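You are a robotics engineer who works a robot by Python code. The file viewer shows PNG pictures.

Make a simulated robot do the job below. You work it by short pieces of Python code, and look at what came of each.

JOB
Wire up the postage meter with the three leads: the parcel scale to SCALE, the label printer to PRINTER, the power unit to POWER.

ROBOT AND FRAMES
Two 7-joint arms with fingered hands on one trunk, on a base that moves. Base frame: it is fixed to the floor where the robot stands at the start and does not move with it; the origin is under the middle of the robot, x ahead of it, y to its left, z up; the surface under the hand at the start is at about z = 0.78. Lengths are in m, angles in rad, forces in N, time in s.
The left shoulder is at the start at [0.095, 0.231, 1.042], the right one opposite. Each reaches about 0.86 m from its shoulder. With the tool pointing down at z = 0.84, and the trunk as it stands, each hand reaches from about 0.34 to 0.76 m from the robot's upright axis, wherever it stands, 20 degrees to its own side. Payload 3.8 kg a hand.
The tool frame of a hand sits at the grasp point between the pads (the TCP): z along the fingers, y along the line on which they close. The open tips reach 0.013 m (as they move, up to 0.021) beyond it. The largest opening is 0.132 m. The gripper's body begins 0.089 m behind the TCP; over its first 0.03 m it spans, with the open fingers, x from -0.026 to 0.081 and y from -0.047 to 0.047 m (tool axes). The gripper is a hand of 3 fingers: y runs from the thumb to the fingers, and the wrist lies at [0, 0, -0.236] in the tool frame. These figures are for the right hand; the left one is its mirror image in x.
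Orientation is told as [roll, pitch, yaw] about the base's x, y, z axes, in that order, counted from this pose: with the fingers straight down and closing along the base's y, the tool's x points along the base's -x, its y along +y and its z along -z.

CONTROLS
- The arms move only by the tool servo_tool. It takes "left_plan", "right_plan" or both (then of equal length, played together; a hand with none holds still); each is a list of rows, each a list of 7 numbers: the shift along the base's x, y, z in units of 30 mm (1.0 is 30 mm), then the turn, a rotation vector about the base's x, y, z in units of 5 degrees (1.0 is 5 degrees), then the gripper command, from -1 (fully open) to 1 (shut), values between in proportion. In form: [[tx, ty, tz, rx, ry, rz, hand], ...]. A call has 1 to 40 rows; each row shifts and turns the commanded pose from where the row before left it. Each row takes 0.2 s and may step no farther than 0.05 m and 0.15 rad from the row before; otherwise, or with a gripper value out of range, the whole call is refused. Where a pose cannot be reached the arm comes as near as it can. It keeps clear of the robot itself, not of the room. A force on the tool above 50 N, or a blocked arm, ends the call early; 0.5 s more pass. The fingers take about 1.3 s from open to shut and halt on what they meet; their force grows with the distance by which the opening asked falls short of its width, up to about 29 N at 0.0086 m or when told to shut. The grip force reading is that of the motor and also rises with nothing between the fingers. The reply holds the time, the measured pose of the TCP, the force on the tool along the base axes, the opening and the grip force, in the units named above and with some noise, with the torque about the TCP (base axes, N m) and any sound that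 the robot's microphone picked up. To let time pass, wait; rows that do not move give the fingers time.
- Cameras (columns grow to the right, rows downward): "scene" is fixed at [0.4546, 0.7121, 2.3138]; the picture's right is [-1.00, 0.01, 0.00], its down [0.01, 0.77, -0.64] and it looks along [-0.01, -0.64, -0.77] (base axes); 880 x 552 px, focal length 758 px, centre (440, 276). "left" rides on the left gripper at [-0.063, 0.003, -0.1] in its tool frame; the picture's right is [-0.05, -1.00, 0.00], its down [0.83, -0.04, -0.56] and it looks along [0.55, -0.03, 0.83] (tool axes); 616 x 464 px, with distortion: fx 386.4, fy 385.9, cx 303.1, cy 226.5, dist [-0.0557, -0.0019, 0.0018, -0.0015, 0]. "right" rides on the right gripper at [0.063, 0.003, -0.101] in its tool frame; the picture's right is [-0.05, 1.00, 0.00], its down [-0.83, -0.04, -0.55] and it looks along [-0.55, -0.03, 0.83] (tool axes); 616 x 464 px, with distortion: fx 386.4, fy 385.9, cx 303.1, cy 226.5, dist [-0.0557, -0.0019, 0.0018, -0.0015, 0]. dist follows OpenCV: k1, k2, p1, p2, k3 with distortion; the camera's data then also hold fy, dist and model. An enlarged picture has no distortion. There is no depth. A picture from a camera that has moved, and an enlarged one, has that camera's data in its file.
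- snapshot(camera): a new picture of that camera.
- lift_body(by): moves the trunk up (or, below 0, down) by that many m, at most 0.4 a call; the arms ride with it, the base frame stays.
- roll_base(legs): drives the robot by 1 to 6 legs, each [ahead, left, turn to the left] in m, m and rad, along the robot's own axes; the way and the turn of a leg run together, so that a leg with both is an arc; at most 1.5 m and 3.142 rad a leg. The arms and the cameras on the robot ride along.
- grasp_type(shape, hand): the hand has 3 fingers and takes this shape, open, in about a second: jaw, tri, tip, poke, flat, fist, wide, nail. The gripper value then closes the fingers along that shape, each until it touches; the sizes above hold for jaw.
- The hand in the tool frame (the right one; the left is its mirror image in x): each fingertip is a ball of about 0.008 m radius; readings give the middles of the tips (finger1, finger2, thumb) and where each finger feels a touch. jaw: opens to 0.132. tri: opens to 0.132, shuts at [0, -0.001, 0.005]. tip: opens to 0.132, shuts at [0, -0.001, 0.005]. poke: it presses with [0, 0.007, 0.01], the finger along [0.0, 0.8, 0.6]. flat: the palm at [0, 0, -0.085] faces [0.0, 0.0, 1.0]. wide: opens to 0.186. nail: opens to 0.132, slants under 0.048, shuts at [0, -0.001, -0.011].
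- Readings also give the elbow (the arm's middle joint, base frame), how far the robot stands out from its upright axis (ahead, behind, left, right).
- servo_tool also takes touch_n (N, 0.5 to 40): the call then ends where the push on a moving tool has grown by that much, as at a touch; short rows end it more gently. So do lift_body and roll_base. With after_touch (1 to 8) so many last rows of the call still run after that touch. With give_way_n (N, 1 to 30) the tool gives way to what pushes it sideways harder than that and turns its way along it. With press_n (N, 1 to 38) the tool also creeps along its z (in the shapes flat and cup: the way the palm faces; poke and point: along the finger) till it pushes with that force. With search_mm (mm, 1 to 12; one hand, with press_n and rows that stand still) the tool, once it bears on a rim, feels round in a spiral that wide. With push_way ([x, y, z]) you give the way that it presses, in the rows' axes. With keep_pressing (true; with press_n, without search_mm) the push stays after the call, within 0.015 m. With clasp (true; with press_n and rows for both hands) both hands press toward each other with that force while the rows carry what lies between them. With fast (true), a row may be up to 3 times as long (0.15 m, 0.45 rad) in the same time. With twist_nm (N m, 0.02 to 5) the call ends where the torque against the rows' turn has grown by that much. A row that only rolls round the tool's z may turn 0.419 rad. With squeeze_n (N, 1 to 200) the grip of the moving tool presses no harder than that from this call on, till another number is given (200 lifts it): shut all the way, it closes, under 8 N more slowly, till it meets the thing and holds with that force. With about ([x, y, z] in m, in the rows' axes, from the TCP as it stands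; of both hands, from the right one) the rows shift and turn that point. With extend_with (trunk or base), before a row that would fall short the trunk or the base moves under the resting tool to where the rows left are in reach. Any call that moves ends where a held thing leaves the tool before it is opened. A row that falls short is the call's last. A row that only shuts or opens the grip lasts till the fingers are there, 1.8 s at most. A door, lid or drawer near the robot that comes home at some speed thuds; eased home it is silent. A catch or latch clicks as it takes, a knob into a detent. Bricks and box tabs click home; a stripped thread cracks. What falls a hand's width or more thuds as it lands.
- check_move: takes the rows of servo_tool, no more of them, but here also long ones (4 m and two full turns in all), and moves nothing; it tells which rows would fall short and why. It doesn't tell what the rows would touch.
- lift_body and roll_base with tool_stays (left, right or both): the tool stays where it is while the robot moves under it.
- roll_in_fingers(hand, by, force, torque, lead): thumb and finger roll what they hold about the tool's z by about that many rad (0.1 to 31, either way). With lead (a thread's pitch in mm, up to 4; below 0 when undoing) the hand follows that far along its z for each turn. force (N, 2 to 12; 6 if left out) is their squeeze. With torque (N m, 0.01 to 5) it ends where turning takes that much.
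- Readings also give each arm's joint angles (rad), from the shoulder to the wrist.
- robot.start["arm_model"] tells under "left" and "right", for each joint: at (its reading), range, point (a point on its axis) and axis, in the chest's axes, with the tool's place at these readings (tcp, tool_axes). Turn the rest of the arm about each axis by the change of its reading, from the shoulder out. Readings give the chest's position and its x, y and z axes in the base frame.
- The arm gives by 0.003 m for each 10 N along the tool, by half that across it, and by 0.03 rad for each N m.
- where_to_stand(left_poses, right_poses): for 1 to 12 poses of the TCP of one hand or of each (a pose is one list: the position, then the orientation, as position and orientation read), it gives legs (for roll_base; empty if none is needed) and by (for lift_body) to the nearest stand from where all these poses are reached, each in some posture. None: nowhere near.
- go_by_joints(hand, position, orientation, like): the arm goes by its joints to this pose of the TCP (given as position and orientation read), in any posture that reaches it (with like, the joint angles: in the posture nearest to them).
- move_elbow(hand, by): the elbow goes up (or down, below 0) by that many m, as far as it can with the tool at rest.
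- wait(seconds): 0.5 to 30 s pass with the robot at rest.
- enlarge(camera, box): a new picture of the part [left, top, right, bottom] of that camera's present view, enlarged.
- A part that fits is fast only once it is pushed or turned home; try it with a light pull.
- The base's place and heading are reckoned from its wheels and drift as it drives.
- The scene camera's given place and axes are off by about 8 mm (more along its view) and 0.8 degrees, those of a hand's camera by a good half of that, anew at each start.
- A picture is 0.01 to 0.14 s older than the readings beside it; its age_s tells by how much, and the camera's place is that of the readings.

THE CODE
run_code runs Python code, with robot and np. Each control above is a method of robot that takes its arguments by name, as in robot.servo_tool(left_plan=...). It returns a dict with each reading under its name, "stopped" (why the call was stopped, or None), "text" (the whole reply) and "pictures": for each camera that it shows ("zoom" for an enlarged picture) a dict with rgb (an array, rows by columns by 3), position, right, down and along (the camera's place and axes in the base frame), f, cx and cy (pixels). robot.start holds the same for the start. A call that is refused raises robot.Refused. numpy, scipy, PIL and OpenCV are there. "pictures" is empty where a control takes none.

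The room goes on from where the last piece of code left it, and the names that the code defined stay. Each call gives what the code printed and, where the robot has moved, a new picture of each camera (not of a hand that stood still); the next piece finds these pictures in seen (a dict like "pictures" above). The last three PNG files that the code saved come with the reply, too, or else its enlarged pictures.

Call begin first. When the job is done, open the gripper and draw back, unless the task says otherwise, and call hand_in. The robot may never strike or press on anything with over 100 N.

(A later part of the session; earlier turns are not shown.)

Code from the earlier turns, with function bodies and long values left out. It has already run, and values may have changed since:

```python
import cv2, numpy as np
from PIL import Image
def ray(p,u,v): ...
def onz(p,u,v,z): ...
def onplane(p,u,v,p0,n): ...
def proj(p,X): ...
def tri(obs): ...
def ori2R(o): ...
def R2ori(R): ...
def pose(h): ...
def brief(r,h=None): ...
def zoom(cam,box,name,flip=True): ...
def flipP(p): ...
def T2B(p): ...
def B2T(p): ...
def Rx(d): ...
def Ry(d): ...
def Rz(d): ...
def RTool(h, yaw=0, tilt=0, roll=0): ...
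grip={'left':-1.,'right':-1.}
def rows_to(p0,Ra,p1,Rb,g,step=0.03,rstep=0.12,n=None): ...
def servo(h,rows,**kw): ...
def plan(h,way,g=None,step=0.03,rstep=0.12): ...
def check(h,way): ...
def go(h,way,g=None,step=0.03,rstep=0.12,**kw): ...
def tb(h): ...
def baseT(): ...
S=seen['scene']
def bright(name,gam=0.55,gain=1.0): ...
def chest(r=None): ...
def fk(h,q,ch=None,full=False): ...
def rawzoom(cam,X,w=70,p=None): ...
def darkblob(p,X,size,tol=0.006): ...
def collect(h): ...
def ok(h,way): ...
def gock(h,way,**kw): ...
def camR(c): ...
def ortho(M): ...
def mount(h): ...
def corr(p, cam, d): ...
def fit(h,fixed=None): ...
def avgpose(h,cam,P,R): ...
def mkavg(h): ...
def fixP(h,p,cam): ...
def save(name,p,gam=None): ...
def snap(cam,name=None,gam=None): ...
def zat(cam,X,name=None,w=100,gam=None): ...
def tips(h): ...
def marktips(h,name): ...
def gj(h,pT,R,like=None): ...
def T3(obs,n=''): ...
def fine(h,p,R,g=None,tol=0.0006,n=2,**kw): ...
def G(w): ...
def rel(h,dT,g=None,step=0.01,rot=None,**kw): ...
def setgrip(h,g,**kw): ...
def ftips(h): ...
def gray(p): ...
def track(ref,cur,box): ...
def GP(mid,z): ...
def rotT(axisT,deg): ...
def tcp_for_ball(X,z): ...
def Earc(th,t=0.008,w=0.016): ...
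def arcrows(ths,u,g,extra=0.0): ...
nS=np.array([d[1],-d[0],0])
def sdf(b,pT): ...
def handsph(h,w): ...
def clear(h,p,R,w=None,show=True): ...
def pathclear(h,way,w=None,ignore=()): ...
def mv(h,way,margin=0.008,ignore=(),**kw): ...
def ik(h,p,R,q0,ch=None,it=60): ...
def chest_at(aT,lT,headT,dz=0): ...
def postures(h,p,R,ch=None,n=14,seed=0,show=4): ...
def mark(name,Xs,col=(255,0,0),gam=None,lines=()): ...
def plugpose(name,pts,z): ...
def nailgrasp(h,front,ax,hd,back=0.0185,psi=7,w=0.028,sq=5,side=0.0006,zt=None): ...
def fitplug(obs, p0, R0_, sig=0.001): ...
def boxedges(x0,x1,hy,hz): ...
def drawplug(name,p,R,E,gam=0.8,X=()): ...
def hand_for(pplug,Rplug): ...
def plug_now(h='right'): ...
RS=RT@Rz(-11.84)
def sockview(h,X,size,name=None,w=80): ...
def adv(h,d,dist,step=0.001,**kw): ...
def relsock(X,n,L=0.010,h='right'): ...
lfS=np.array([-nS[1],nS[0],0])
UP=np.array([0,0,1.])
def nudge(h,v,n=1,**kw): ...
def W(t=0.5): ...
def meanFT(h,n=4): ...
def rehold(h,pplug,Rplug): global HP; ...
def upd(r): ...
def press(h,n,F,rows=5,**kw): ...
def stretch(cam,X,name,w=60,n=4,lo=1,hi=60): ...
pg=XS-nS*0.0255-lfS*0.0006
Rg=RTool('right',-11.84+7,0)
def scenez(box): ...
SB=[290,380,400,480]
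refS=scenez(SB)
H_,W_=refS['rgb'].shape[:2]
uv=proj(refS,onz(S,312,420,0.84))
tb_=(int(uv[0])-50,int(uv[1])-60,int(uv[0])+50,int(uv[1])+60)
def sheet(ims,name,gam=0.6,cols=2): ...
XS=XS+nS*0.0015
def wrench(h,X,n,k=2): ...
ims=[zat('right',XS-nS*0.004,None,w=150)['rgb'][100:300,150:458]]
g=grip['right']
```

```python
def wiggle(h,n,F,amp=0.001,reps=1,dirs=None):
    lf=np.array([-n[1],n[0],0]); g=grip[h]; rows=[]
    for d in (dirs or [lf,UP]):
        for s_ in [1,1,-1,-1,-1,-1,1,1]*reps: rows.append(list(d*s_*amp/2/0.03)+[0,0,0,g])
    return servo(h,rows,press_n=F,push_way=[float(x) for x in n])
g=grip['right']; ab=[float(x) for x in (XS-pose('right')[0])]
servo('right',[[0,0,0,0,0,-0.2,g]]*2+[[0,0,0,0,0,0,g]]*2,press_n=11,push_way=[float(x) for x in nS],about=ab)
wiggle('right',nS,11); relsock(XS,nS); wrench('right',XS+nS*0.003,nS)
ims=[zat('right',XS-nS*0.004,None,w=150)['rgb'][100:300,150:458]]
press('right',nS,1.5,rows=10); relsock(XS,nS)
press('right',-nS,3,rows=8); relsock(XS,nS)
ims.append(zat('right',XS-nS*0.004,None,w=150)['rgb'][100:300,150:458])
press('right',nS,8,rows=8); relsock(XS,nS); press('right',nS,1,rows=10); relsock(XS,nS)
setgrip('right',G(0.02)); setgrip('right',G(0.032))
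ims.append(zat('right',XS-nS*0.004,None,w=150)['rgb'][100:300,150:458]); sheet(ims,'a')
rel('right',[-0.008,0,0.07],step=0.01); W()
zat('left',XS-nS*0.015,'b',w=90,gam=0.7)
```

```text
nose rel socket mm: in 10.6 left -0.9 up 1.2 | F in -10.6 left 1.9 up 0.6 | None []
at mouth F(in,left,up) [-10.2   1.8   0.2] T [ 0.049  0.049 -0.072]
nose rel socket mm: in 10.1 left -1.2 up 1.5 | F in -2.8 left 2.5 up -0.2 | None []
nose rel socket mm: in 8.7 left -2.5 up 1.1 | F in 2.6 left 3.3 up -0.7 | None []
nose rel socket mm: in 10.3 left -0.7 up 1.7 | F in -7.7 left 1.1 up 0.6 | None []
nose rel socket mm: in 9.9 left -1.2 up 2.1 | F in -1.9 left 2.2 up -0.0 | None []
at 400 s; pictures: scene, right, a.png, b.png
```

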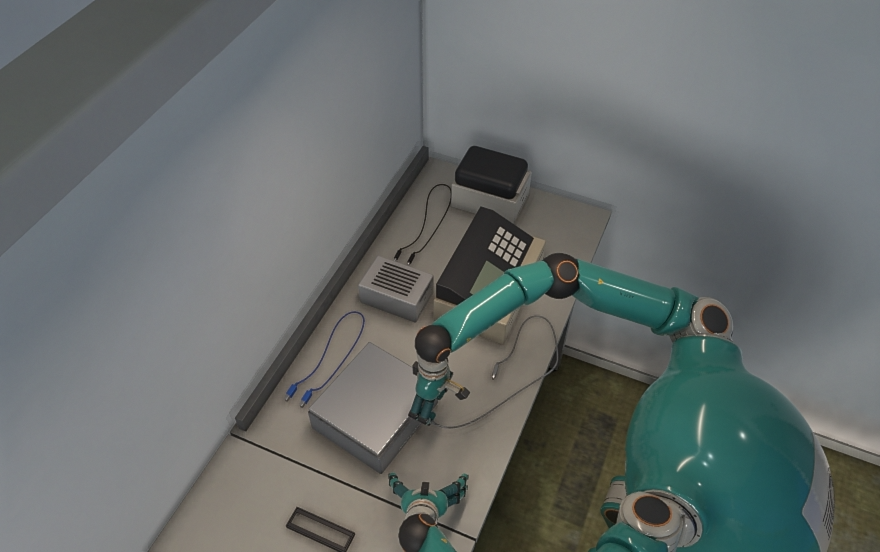

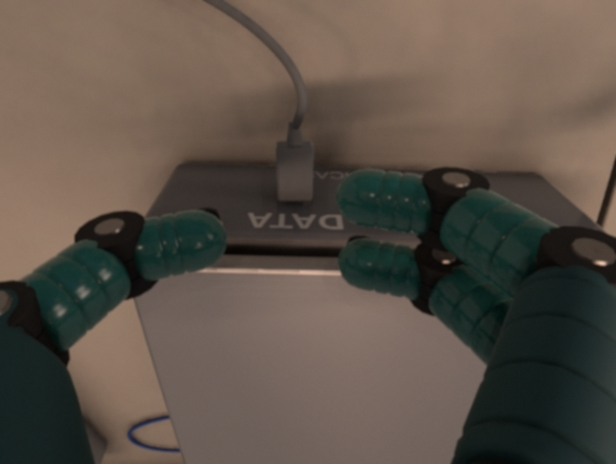

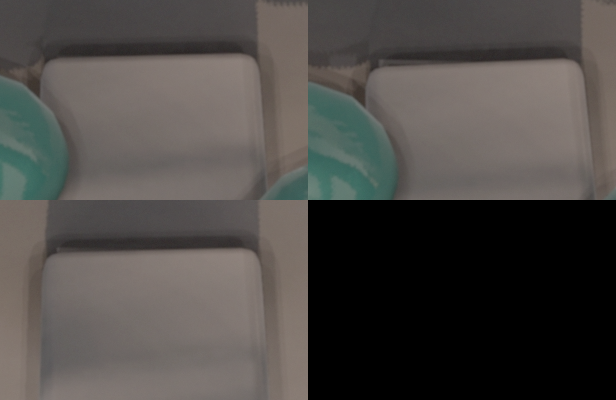

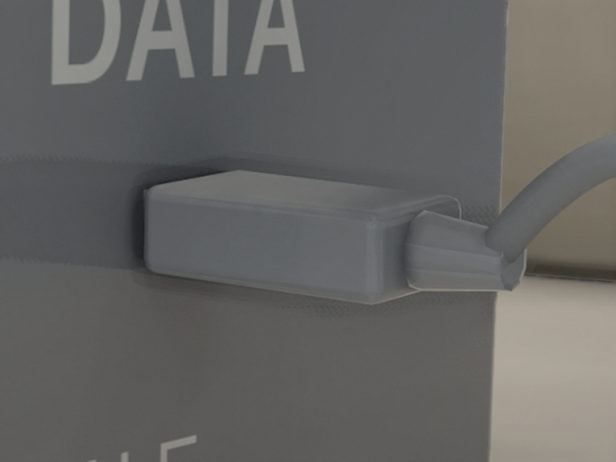

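```python
mv('right',[(T2B([0.38,0.0,0.97]),RTool('right',15,0)),(T2B([0.32,-0.3,1.04]),RTool('right',40,0))])
mv('left',[(T2B([0.36,0.22,0.93]),RTool('left',-80,20)),(T2B([0.36,0.0,0.93]),RTool('left',-90,0))])
setgrip('left',G(0.03))
mv('left',[(T2B([0.372,-0.115,0.835]),RTool('left',-91,0))]); W()
zat('left',T2B([0.374,-0.125,0.79]),'a',w=180,gam=0.8)
```

```text
right path [(0.0139, 'scale', 'tip'), (0.0911, 'table', 'tip'), (0.1197, 'meter2', 'tip')]
right T-pos [ 0.3193 -0.299   1.0383] yaw 40.0 tilt -0.1 roll 0.2 F(T) [-0.6  1.1 -0.5] Tq [ 0.01  0.04 -0.08] w 0.0321 ff 0.0 q [2.635, 1.597, -1.515, 1.855, -1.044, 1.881, 1.752] elT [ 0.12 -0.5   1.17] stop None
left path [(0.0337, 'table', 'tip'), (0.0344, 'scale', 'tip'), (0.2014, 'meter3', 'mid')]
left T-pos [0.3595 0.0008 0.9292] yaw -90.2 tilt 0.1 roll 0.0 F(T) [ 0.3 -0.7  0.2] Tq [-0.01 -0.02  0.02] w 0.1311 ff 0.0 q [2.546, 0.822, -1.609, 1.667, -1.096, 1.466, 1.318] elT [0.26 0.28 1.18] stop None
left path [(0.0405, 'table', 'tip'), (0.0742, 'scale', 'mid'), (0.0746, 'meter2', 'box')]
left T-pos [ 0.3731 -0.1161  0.8326] yaw -90.8 tilt -0.3 roll 0.1 F(T) [-0.5  0.3 -0.2] Tq [-0.01  0.   -0.01] w 0.0298 ff 0.1 q [2.421, 0.424, -1.651, 1.347, -1.197, 1.358, 1.351] elT [0.28 0.16 1.12] stop None
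at 412 s; pictures: scene, right, left, a.png
```

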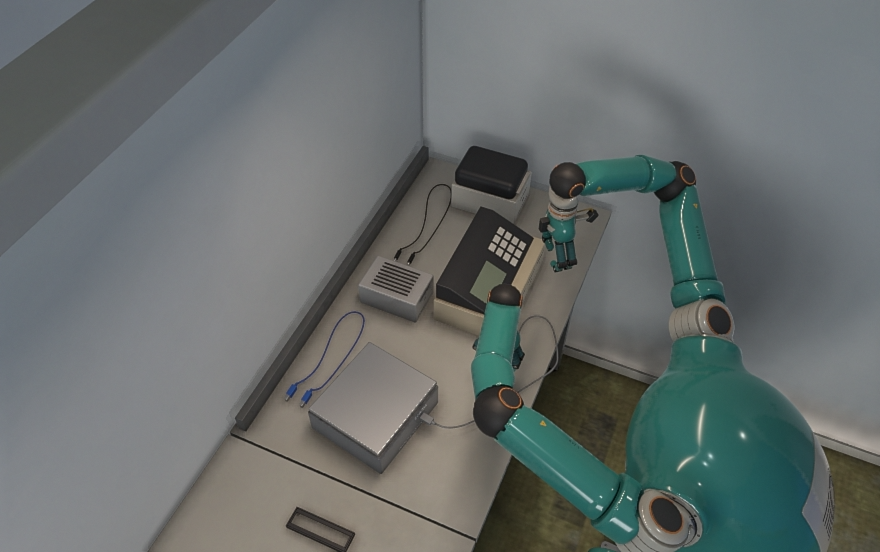

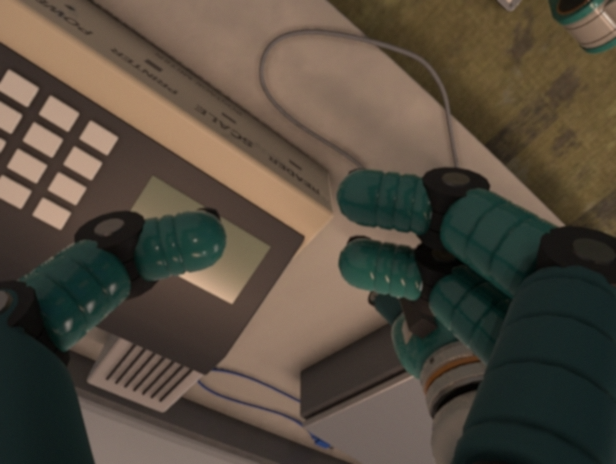

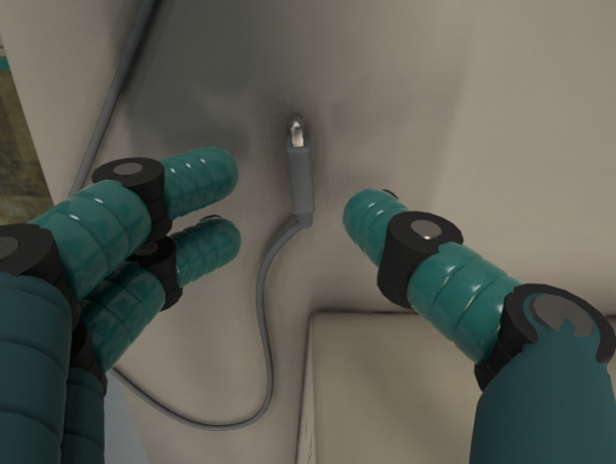

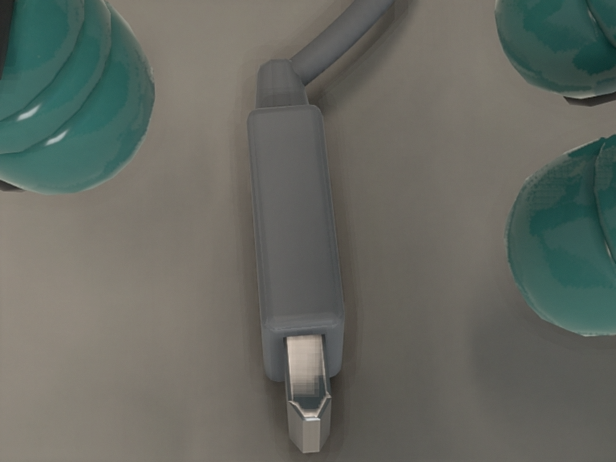

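```python
front,ax,hd=plugpose('a',[(248,107),(321,105),(262,326),(344,323)],0.798)
mid=front-ax*0.0135
setgrip('left',G(0.022))
go('left',[(GP(mid,0.815),RTool('left',hd-180,0))],step=0.008)
go('left',[(GP(mid,0.7975),RTool('left',hd-180,0))],step=0.004,touch_n=3)
setgrip('left',1,squeeze_n=7); W(); ftips('left'); tb('left')
rel('left',[0,0,0.012],step=0.004)
mv('left',[(T2B([0.405,-0.085,0.81]),RTool('left',-118,0))],step=0.008,rstep=0.06)
go('left',[(T2B([0.405,-0.088,0.7965]),RTool('left',-118,0))],step=0.002,touch_n=2); tb('left')
setgrip('left',G(0.014)); setgrip('left',G(0.045)); W()
zat('left',T2B([0.405,-0.088,0.79]),'b',w=220)
```

```text
front [ 0.3739 -0.1099  0.798 ] hd 96.3 len 0.0266 w 0.0084 0.0085
[[-0.0124, 0.0107, 0.0043], [0.012, 0.0083, 0.0055], [-0.0001, -0.0116, 0.0042]] ['left_touch: [[-0.012, 0.005, 0.0053], [0.0106, 0.0031, 0.0049], [0.0004, -0.0052, 0.0034]]']
left T-pos [ 0.3761 -0.1233  0.7994] yaw -83.9 tilt 0.3 roll -0.2 F(T) [0.9 0.5 0.7] Tq [-0.03 -0.01  0.01] w 0.0047 ff 7.3 q [2.374, 0.391, -1.684, 1.328, -1.223, 1.293, 1.47] elT [0.29 0.16 1.1 ] stop None
left path [(0.0155, 'table', 'tip'), (0.0412, 'scale', 'cam'), (0.0522, 'meter2', 'box')]
left T-pos [ 0.4052 -0.0848  0.8093] yaw -118.0 tilt -0.2 roll 0.3 F(T) [-1.3  0.4 -0.3] Tq [0. 0. 0.] w 0.0046 ff 6.8 q [2.334, 0.482, -1.648, 1.328, -1.265, 1.347, 0.799] elT [0.3  0.19 1.1 ] stop None
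STOPPED stopped in row 7 (left hand): the force on the tool changed by as much as was asked; the commanded pose now lies on the row's line, as far along as the tool got
left T-pos [ 0.4051 -0.0888  0.7977] yaw -117.9 tilt 0.2 roll -0.2 F(T) [0.4 0.6 0.8] Tq [-0.02  0.   -0.02] w 0.0046 ff 6.6 q [2.314, 0.464, -1.651, 1.309, -1.272, 1.337, 0.794] elT [0.3  0.19 1.09] stop stopped in row 7 (left hand): the force on the tool changed by as much as was asked; the commanded pose now lies on the row's line, as far along as the tool got
at 426 s; pictures: scene, left, b.png
```

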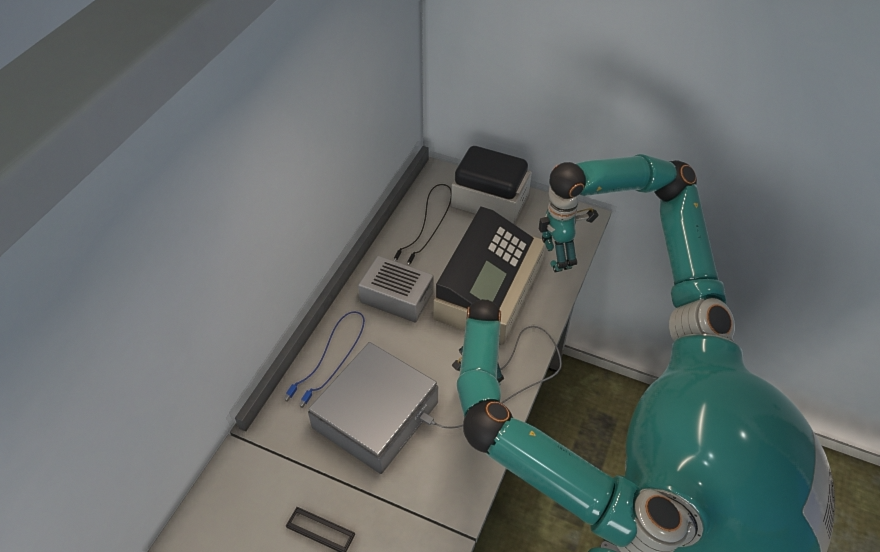

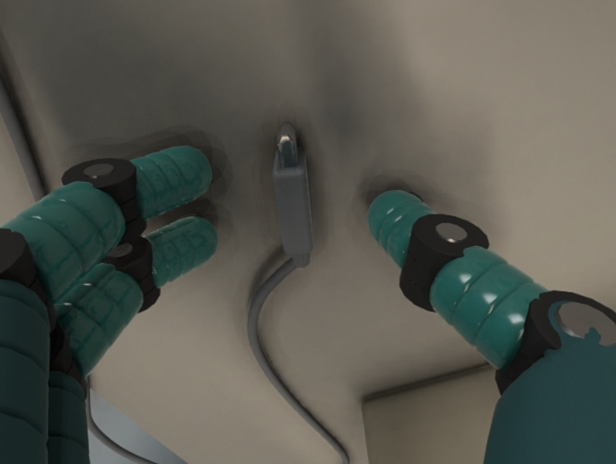

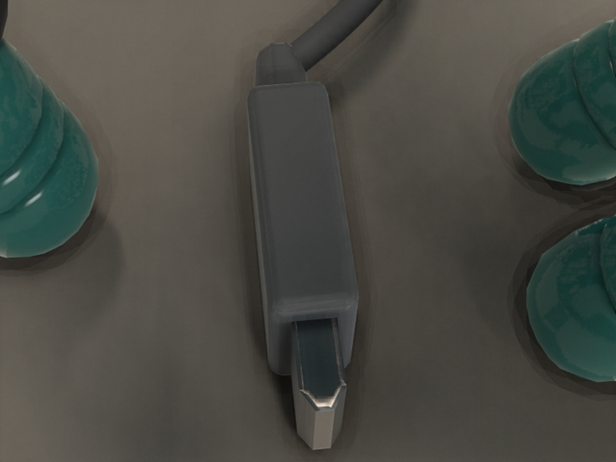

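```python
front,ax,hd=plugpose('b',[(248,87),(325,82),(272,308),(359,301)],0.798)
mid=front-ax*0.0135; u=np.array([ax[1],-ax[0],0]); Rr=RTool('left',hd-180,0)
rel('left',[0,0,0.025])
p=tcp_for_ball(mid-u*0.0055,0.817)
clear('left',p+u*0.025-UP*0.015,Rr)
go('left',[(p,Rr)],step=0.01)
r=rel('left',[0,0,-0.010],step=0.0007,touch_n=1.2); tb('left'); ftips('left')
for nm,ths,ex in [('a',range(0,36,5),0.0005),('a',range(35,66,5),0),('b',range(65,91,5),-0.0005)]:
    r=servo('left',arcrows(list(ths),u,grip['left'],ex)); tb('left'); ftips('left'); snap('left',nm)
rel('left',[0,0,0.004],step=0.0007); rel('left',[0,0,0.016],step=0.003)
rel('left',[-0.03,0.01,0.01],step=0.01); snap('left','c'); tb('left')
```

```text
front [ 0.4102 -0.0761  0.798 ] hd 70.5 len 0.0262 w 0.0083 0.0082
left clear [(0.0075, 'table', 'tip'), (0.0263, 'scale', 'cam'), (0.0575, 'meter3', 'box')]
STOPPED stopped in row 13 (left hand): the force on the tool changed by as much as was asked; the commanded pose now lies on the row's line, as far along as the tool got
left T-pos [ 0.4324 -0.0846  0.8103] yaw -109.4 tilt 0.1 roll 0.1 F(T) [-0.1  0.7  1.9] Tq [-0.04  0.06 -0.01] w 0.0453 ff 0.0 q [2.318, 0.438, -1.648, 1.176, -1.25, 1.377, 0.84] elT [0.3  0.18 1.09] stop stopped in row 13 (left hand): the force on the tool changed by as much as was asked; the commanded pose now lies on the row's line, as far along as the tool got
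[[-0.0116, 0.0302, 0.0047], [0.0119, 0.0313, 0.0048], [-0.0002, -0.0323, 0.0041]] ['left_touch: [-, [0.0116, 0.0298, 0.0133], -]']
left T-pos [ 0.4427 -0.0894  0.8105] yaw -109.4 tilt -0.0 roll 0.0 F(T) [-0.4  0.4  2.3] Tq [ 0.03  0.08 -0.01] w 0.0459 ff 0.0 q [2.314, 0.408, -1.642, 1.105, -1.244, 1.391, 0.801] elT [0.29 0.17 1.09] stop None
[[-0.0116, 0.0302, 0.0047], [0.0119, 0.03, 0.0053], [-0.0002, -0.0323, 0.0041]] ['left_touch: [-, [0.0109, 0.0296, 0.013], -]']
left T-pos [ 0.4515 -0.0918  0.8106] yaw -109.5 tilt -0.2 roll 0.1 F(T) [ 0.8 -1.3  4.3] Tq [-0.02  0.13  0.04] w 0.0447 ff 0.1 q [2.307, 0.384, -1.642, 1.045, -1.244, 1.401, 0.766] elT [0.29 0.16 1.08] stop None
[[-0.0116, 0.0302, 0.0047], [0.011, 0.0275, 0.0056], [-0.0002, -0.0323, 0.0041]] ['left_touch: [-, [0.0133, 0.0288, 0.013], -]']
left T-pos [ 0.4562 -0.0944  0.807 ] yaw -109.5 tilt -0.1 roll 0.1 F(T) [ 4.2 -0.1  8.9] Tq [ 0.01  0.27 -0.01] w 0.0447 ff 0.1 q [2.3, 0.363, -1.641, 1.0, -1.244, 1.405, 0.742] elT [0.29 0.15 1.08] stop None
[[-0.0116, 0.0302, 0.0047], [0.011, 0.0275, 0.0056], [-0.0002, -0.0323, 0.0041]] ['left_touch: [-, [0.0118, 0.0326, 0.0116], -]']
left T-pos [ 0.4246 -0.0843  0.8311] yaw -109.5 tilt -0.2 roll 0.3 F(T) [-0.3 -0.6  0. ] Tq [-0.    0.03 -0.02] w 0.0456 ff 0.0 q [2.351, 0.466, -1.627, 1.222, -1.241, 1.403, 0.867] elT [0.29 0.18 1.1 ] stop None
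at 441 s; pictures: scene, left, a.png, b.png, c.png
```

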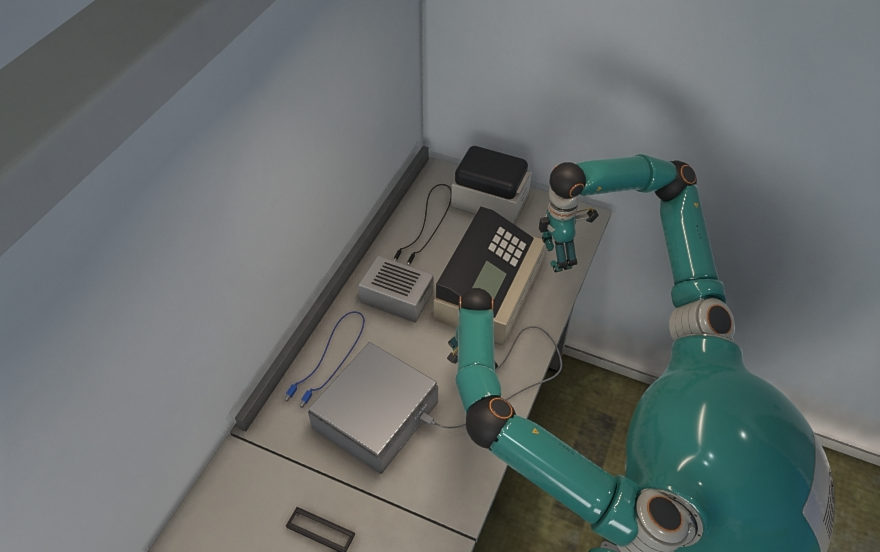

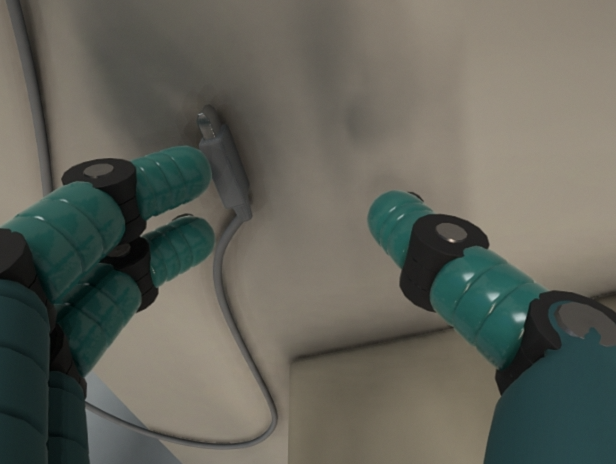

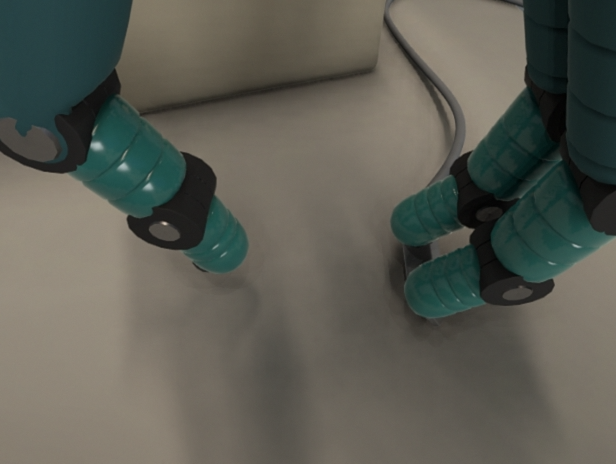

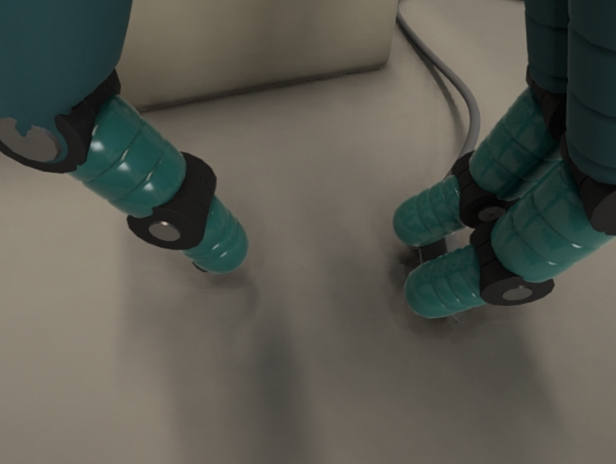

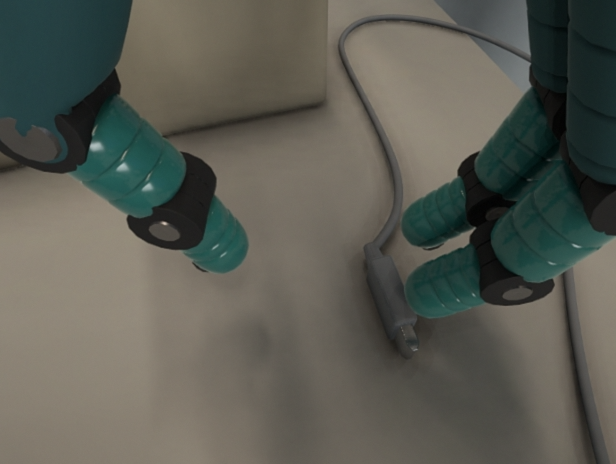

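```python
setgrip('left',G(0.10))
mv('left',[(T2B([0.412,-0.085,0.84]),RTool('left',-92,0))]); W(); ftips('left')
zat('left',T2B([0.412,-0.088,0.79]),'b',w=160)
```

```text
left path [(0.0361, 'table', 'tip'), (0.0523, 'scale', 'cam'), (0.0814, 'meter2', 'box')]
left T-pos [ 0.4127 -0.0838  0.8411] yaw -91.8 tilt -0.0 roll -0.1 F(T) [-0.5  0.2 -1.3] Tq [-0.02 -0.01 -0.03] w 0.0978 ff 0.0 q [2.382, 0.487, -1.641, 1.279, -1.208, 1.393, 1.206] elT [0.29 0.18 1.12] stop None
[[-0.0121, 0.0579, 0.0053], [0.011, 0.059, 0.0058], [-0.0006, -0.0595, 0.0036]] []
at 443 s; pictures: scene, left, b.png
```

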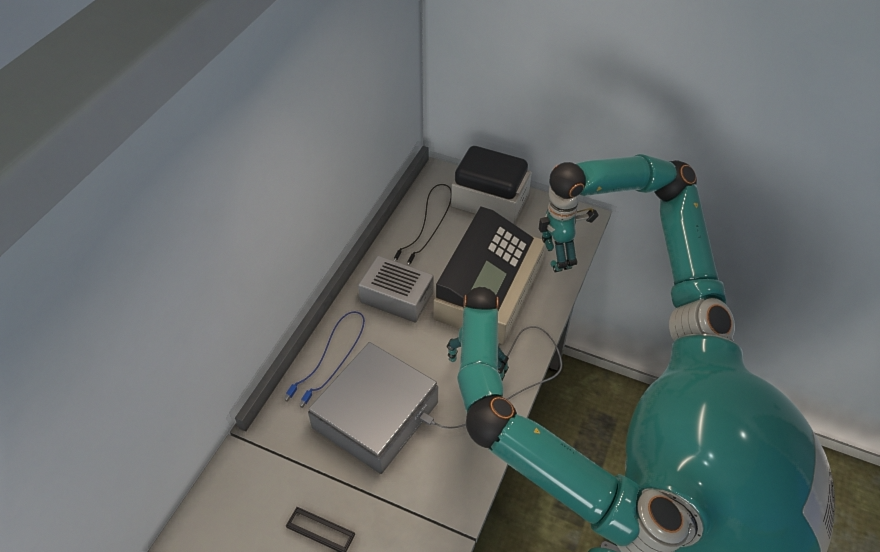

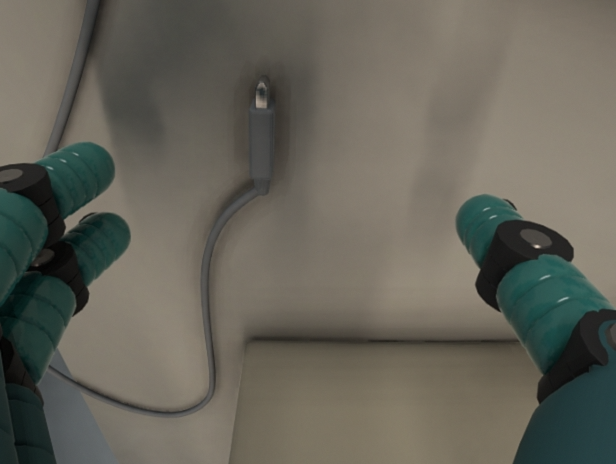

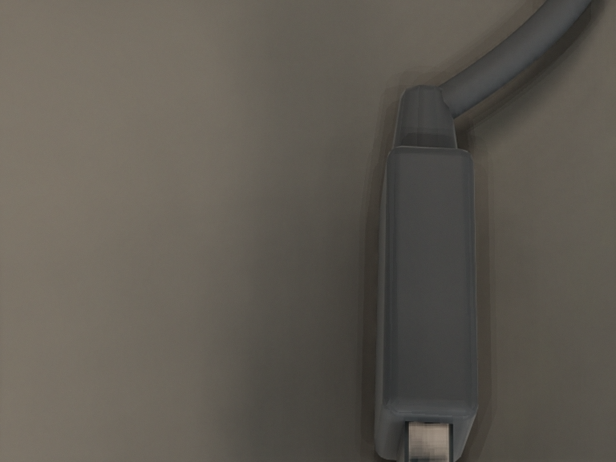

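```python
front,ax,hd=plugpose('b',[(388,147),(471,150),(386,408),(478,410)],0.798)
mid=front-ax*0.014; u=np.array([ax[1],-ax[0],0]); Rr=RTool('left',hd-180,0)
setgrip('left',-1); ftips('left'); tip=np.array([-0.0003,-0.0757,0])
p=tcp_for_ball(mid,0.818)
mv('left',[(p+UP*0.015,Rr),(p,Rr)],step=0.012)
r=rel('left',[0,0,-0.012],step=0.0007,touch_n=1.2); tb('left'); ftips('left')
zat('left',GP(mid,0.795),'a',w=150,gam=0.8)
def ballpath(th,c=0.004,r=0.0075,t=0.008,w=0.016):
    th=np.radians(th); s=c+r*th
    if s<=t: x,z=-s,w+r; return np.array([x*np.cos(th)+z*np.sin(th),-x*np.sin(th)+z*np.cos(th)])
    ph=(t-c)/r; return Earc(np.degrees(th),t,w)+r*np.array([np.sin(ph),np.cos(ph)])
def rollrows(ths,u,g,extra=0.0,**kw):
    rows=[]
    for a,b in zip(ths[:-1],ths[1:]):
        d=ballpath(b,**kw)-ballpath(a,**kw); v=u*d[0]+np.array([0,0,d[1]-extra]); extra=0
        rows.append(list(v/0.03)+[0,0,0,g])
    return rows
r=servo('left',rollrows(list(range(0,31,3)),u,-1,0.0005)); tb('left'); ftips('left')
zat('left',GP(mid,0.795)+u*0.005,'b',w=150,gam=0.8)
```

```text
front [ 0.4009 -0.0669  0.798 ] hd 87.9 len 0.0264 w 0.0084 0.0084
[[-0.0114, 0.0737, 0.0055], [0.0125, 0.0738, 0.0058], [-0.0004, -0.0748, 0.0032]] []
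left path [(0.0235, 'table', 'tip'), (0.0722, 'scale', 'prox'), (0.0852, 'meter3', 'box')]
left T-pos [ 0.3242 -0.0772  0.8169] yaw -92.1 tilt -0.1 roll -0.1 F(T) [-0.  -0.2  0.7] Tq [-0.   -0.02  0.  ] w 0.1321 ff 0.1 q [2.412, 0.562, -1.67, 1.676, -1.255, 1.267, 1.506] elT [0.29 0.21 1.13] stop None
STOPPED stopped in row 16 (left hand): the force on the tool changed by as much as was asked; the commanded pose now lies on the row's line, as far along as the tool got
left T-pos [ 0.3251 -0.0785  0.8102] yaw -92.1 tilt -0.1 roll 0.1 F(T) [ 0.1 -0.6  2.1] Tq [-0.   -0.04  0.02] w 0.1314 ff 0.0 q [2.402, 0.555, -1.677, 1.676, -1.269, 1.255, 1.513] elT [0.29 0.21 1.13] stop stopped in row 16 (left hand): the force on the tool changed by as much as was asked; the commanded pose now lies on the row's line, as far along as the tool got
[[-0.0114, 0.0737, 0.0055], [0.0125, 0.0738, 0.0058], [-0.0004, -0.0748, 0.0032]] ['left_touch: [-, -, [-0.0001, -0.0752, 0.0112]]']
left T-pos [ 0.3332 -0.0794  0.8099] yaw -91.9 tilt 0.1 roll 0.2 F(T) [0.  0.7 1.9] Tq [ 0.02 -0.13  0.01] w 0.1324 ff 0.1 q [2.396, 0.552, -1.677, 1.646, -1.269, 1.262, 1.487] elT [0.29 0.21 1.13] stop None
[[-0.0114, 0.0737, 0.0055], [0.0125, 0.0738, 0.0058], [0.0, -0.0761, 0.0036]] ['left_touch: [-, -, [-0.0002, -0.0732, 0.0123]]']
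at 452 s; pictures: scene, left, a.png, b.png
```

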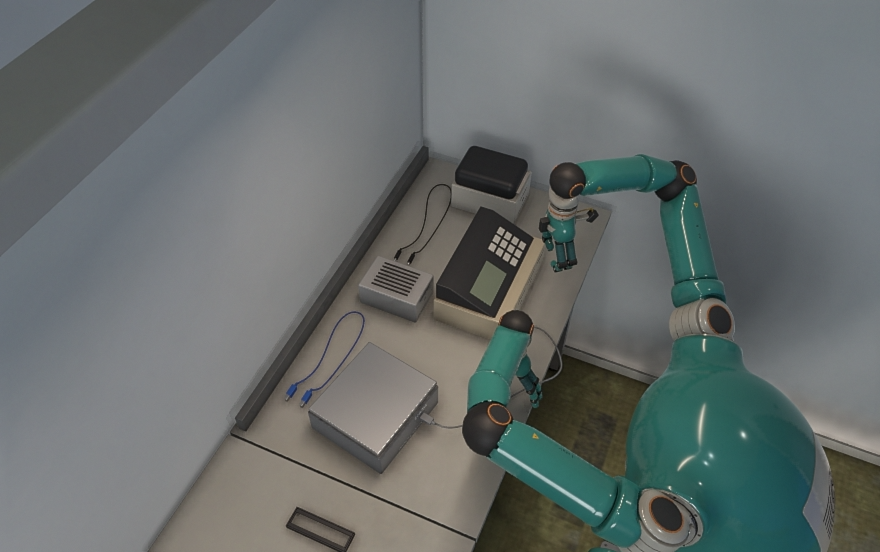

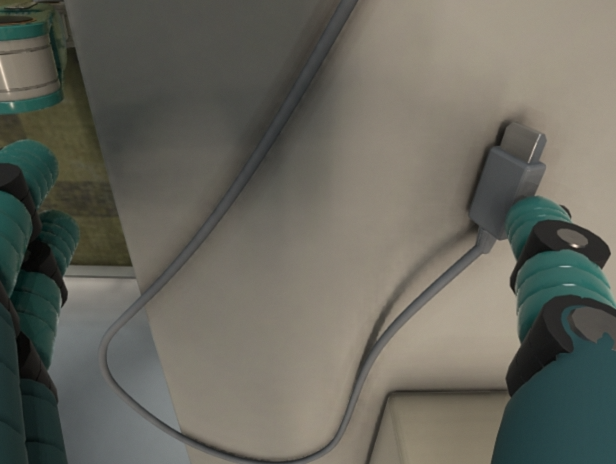

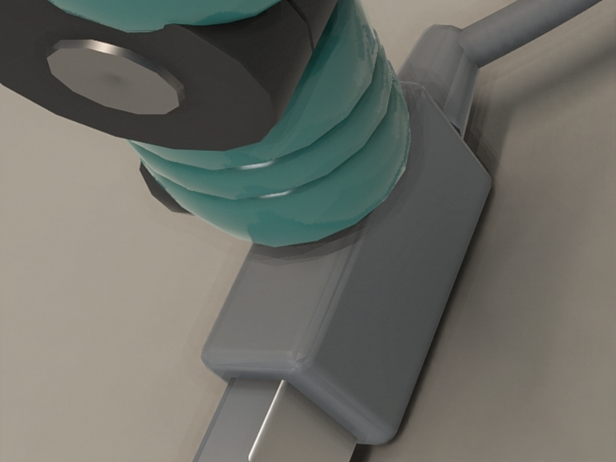

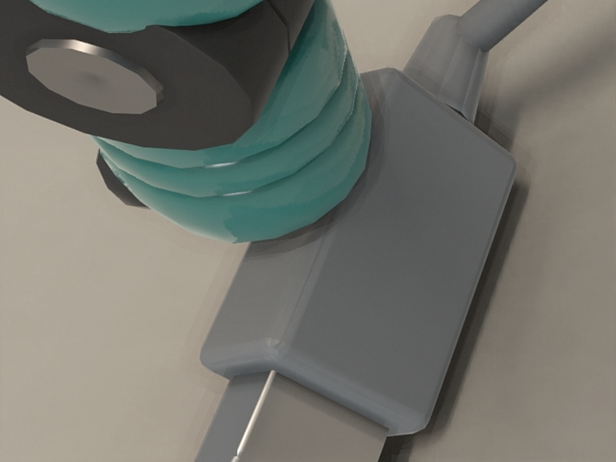

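```python
r=servo('left',rollrows(list(range(30,58,3)),u,-1)); tb('left'); ftips('left')
zat('left',GP(mid,0.79)+u*0.008,'a',w=150,gam=0.8)
rows=np.array(rollrows(list(range(57,91,3)),u,-1,0)); rows[:,:3]+=(-u*0.004+UP*0.0012)/len(rows)/0.03
r=servo('left',rows,touch_n=4); tb('left'); ftips('left')
zat('left',GP(mid,0.79)+u*0.012,'b',w=150,gam=0.8)
```

```text
left T-pos [ 0.342  -0.0801  0.8076] yaw -91.9 tilt 0.1 roll 0.1 F(T) [ 0.3 -1.   2.4] Tq [-0.02 -0.08 -0.06] w 0.1324 ff 0.1 q [2.386, 0.546, -1.679, 1.613, -1.269, 1.267, 1.459] elT [0.29 0.2  1.12] stop None
[[-0.0114, 0.0737, 0.0055], [0.0125, 0.0738, 0.0058], [0.0, -0.0761, 0.0036]] ['left_touch: [-, -, [0.0006, -0.0697, 0.0099]]']
left T-pos [ 0.3428 -0.0789  0.8005] yaw -92.1 tilt -0.1 roll -0.1 F(T) [-0.3  0.7  0.5] Tq [ 0.   -0.01  0.02] w 0.1324 ff 0.1 q [2.374, 0.541, -1.684, 1.604, -1.276, 1.26, 1.452] elT [0.29 0.2  1.12] stop None
[[-0.0114, 0.0737, 0.0055], [0.0125, 0.0738, 0.0058], [0.0003, -0.0738, 0.0054]] []
at 457 s; pictures: scene, left, a.png, b.png
```

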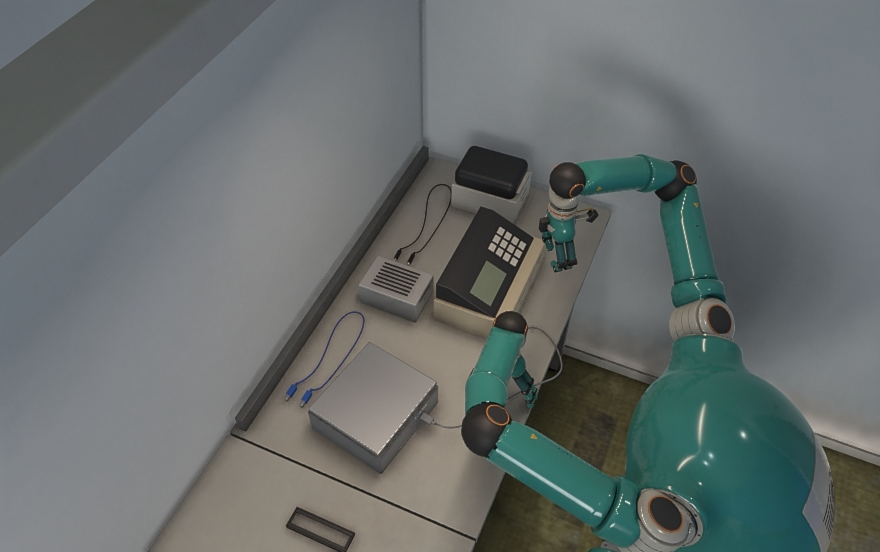

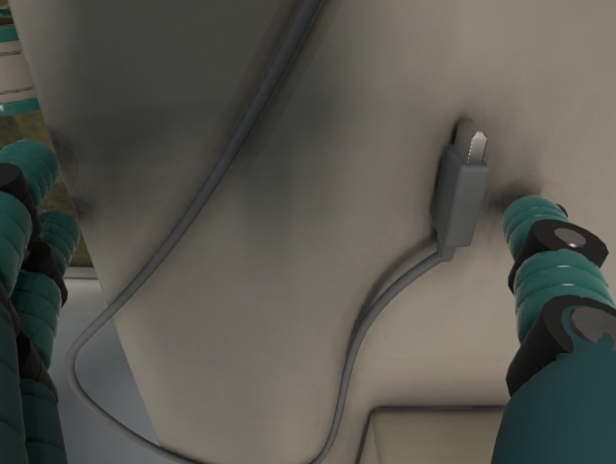

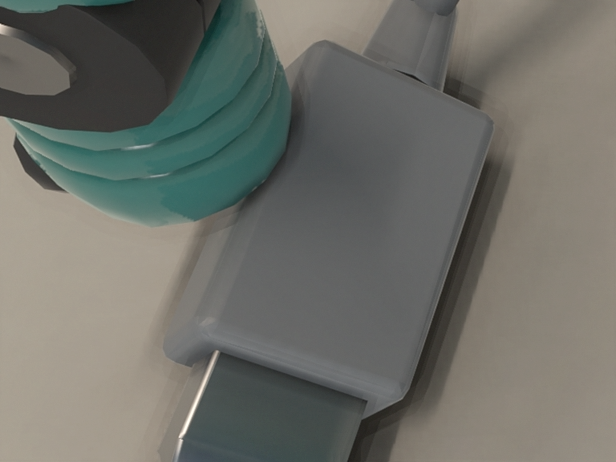

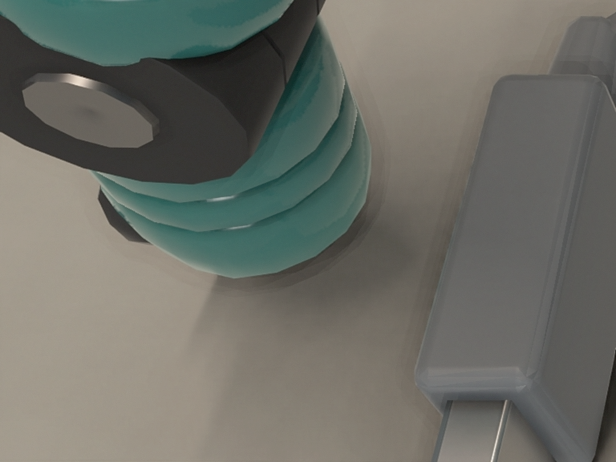

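```python
rel('left',[0,0,0.03]); rel('left',[0.055,0,0.005],step=0.015); W()
zat('left',T2B([0.40,-0.08,0.79]),'b',w=160)
```

```text
at 460 s; pictures: scene, left, b.png
```

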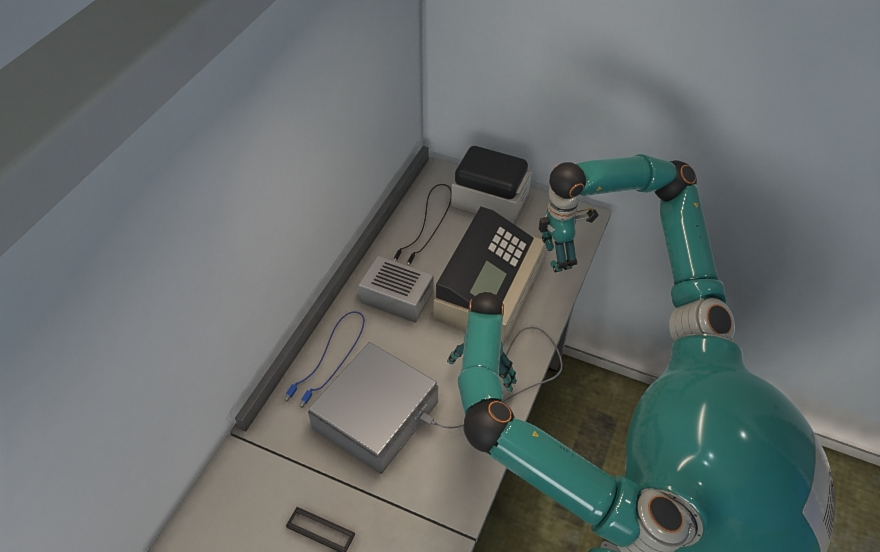

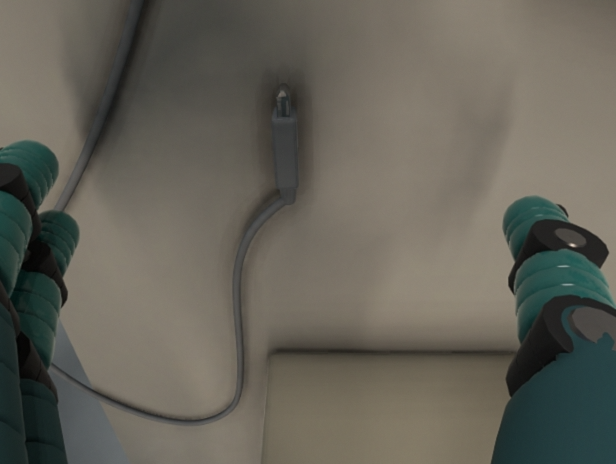

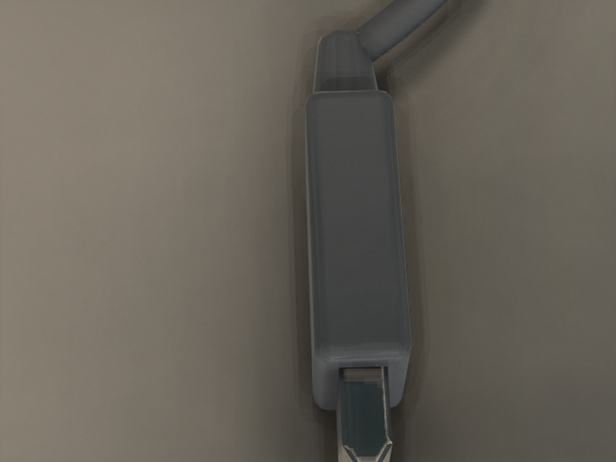

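```python
front,ax,hd=plugpose('b',[(307,92),(391,91),(317,355),(410,353)],0.798)
mid=front-ax*0.0135; u=np.array([ax[1],-ax[0],0]); Rr=RTool('left',hd-180,0)
p=tcp_for_ball(mid-u*0.0055,0.818)
mv('left',[(p+UP*0.015,Rr),(p,Rr)],step=0.012)
r=rel('left',[0,0,-0.012],step=0.0007,touch_n=1.2); tb('left'); ftips('left')
ims=[zat('left',GP(mid,0.795),None,w=150)['rgb'][::2,::2]]
for ths,ex in [(range(0,31,3),0.0002),(range(30,55,3),0),(range(54,73,3),0),(range(72,91,3),-0.0005)]:
    r=servo('left',arcrows(list(ths),u,-1,ex),touch_n=5); tb('left'); ftips('left')
    ims.append(zat('left',GP(mid,0.792)+u*0.008,None,w=150)['rgb'][::2,::2])
sheet(ims,'a',0.8,3)
```

```text
front [ 0.3948 -0.0646  0.798 ] hd 92.3 len 0.0265 w 0.0083 0.0083
left path [(0.0235, 'table', 'tip'), (0.0714, 'scale', 'prox'), (0.0885, 'meter2', 'box')]
left T-pos [ 0.3149 -0.0818  0.8179] yaw -87.8 tilt -0.0 roll 0.1 F(T) [-0.5 -0.2  0.6] Tq [-0.01 -0.04 -0.02] w 0.1324 ff 0.1 q [2.433, 0.557, -1.672, 1.7, -1.248, 1.26, 1.609] elT [0.29 0.2  1.14] stop None
STOPPED stopped in row 16 (left hand): the force on the tool changed by as much as was asked; the commanded pose now lies on the row's line, as far along as the tool got
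left T-pos [ 0.3159 -0.0829  0.8089] yaw -87.8 tilt -0.0 roll 0.2 F(T) [-1.  -1.4 -0.1] Tq [-0.    0.01  0.  ] w 0.1305 ff 0.0 q [2.421, 0.55, -1.681, 1.7, -1.265, 1.246, 1.616] elT [0.29 0.2  1.13] stop stopped in row 16 (left hand): the force on the tool changed by as much as was asked; the commanded pose now lies on the row's line, as far along as the tool got
[[-0.0114, 0.0737, 0.0055], [0.0125, 0.0738, 0.0058], [0.0003, -0.0758, 0.0042]] []
left T-pos [ 0.325  -0.0808  0.8107] yaw -87.8 tilt -0.0 roll 0.1 F(T) [0.  1.1 0.2] Tq [-0.04  0.    0.  ] w 0.1321 ff 0.1 q [2.414, 0.553, -1.679, 1.674, -1.26, 1.257, 1.585] elT [0.29 0.21 1.13] stop None
[[-0.0114, 0.0737, 0.0055], [0.0125, 0.0738, 0.0058], [0.0003, -0.0758, 0.0042]] []
left T-pos [ 0.3325 -0.0809  0.8094] yaw -87.8 tilt -0.0 roll 0.1 F(T) [-0.1 -0.  -0.2] Tq [ 0.    0.02 -0.02] w 0.1321 ff 0.1 q [2.407, 0.552, -1.681, 1.649, -1.26, 1.262, 1.564] elT [0.29 0.2  1.13] stop None
[[-0.0114, 0.0737, 0.0055], [0.0125, 0.0738, 0.0058], [0.0003, -0.0758, 0.0042]] []
left T-pos [ 0.3367 -0.0802  0.8065] yaw -87.8 tilt -0.0 roll 0.1 F(T) [-0.3 -0.1 -0.9] Tq [ 0.   -0.03 -0.03] w 0.1321 ff 0.1 q [2.396, 0.546, -1.684, 1.63, -1.265, 1.26, 1.548] elT [0.29 0.2  1.13] stop None
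[[-0.0114, 0.0737, 0.0055], [0.0125, 0.0738, 0.0058], [0.0003, -0.0758, 0.0042]] []
left T-pos [ 0.3418 -0.0799  0.8017] yaw -87.8 tilt -0.0 roll 0.1 F(T) [-0.6 -0.5  0. ] Tq [-0.01 -0.06 -0.01] w 0.1321 ff 0.0 q [2.388, 0.541, -1.688, 1.613, -1.271, 1.258, 1.538] elT [0.29 0.21 1.12] stop None
[[-0.0114, 0.0737, 0.0055], [0.0125, 0.0738, 0.0058], [0.0003, -0.0758, 0.0042]] []
at 473 s; pictures: scene, left, a.png
```

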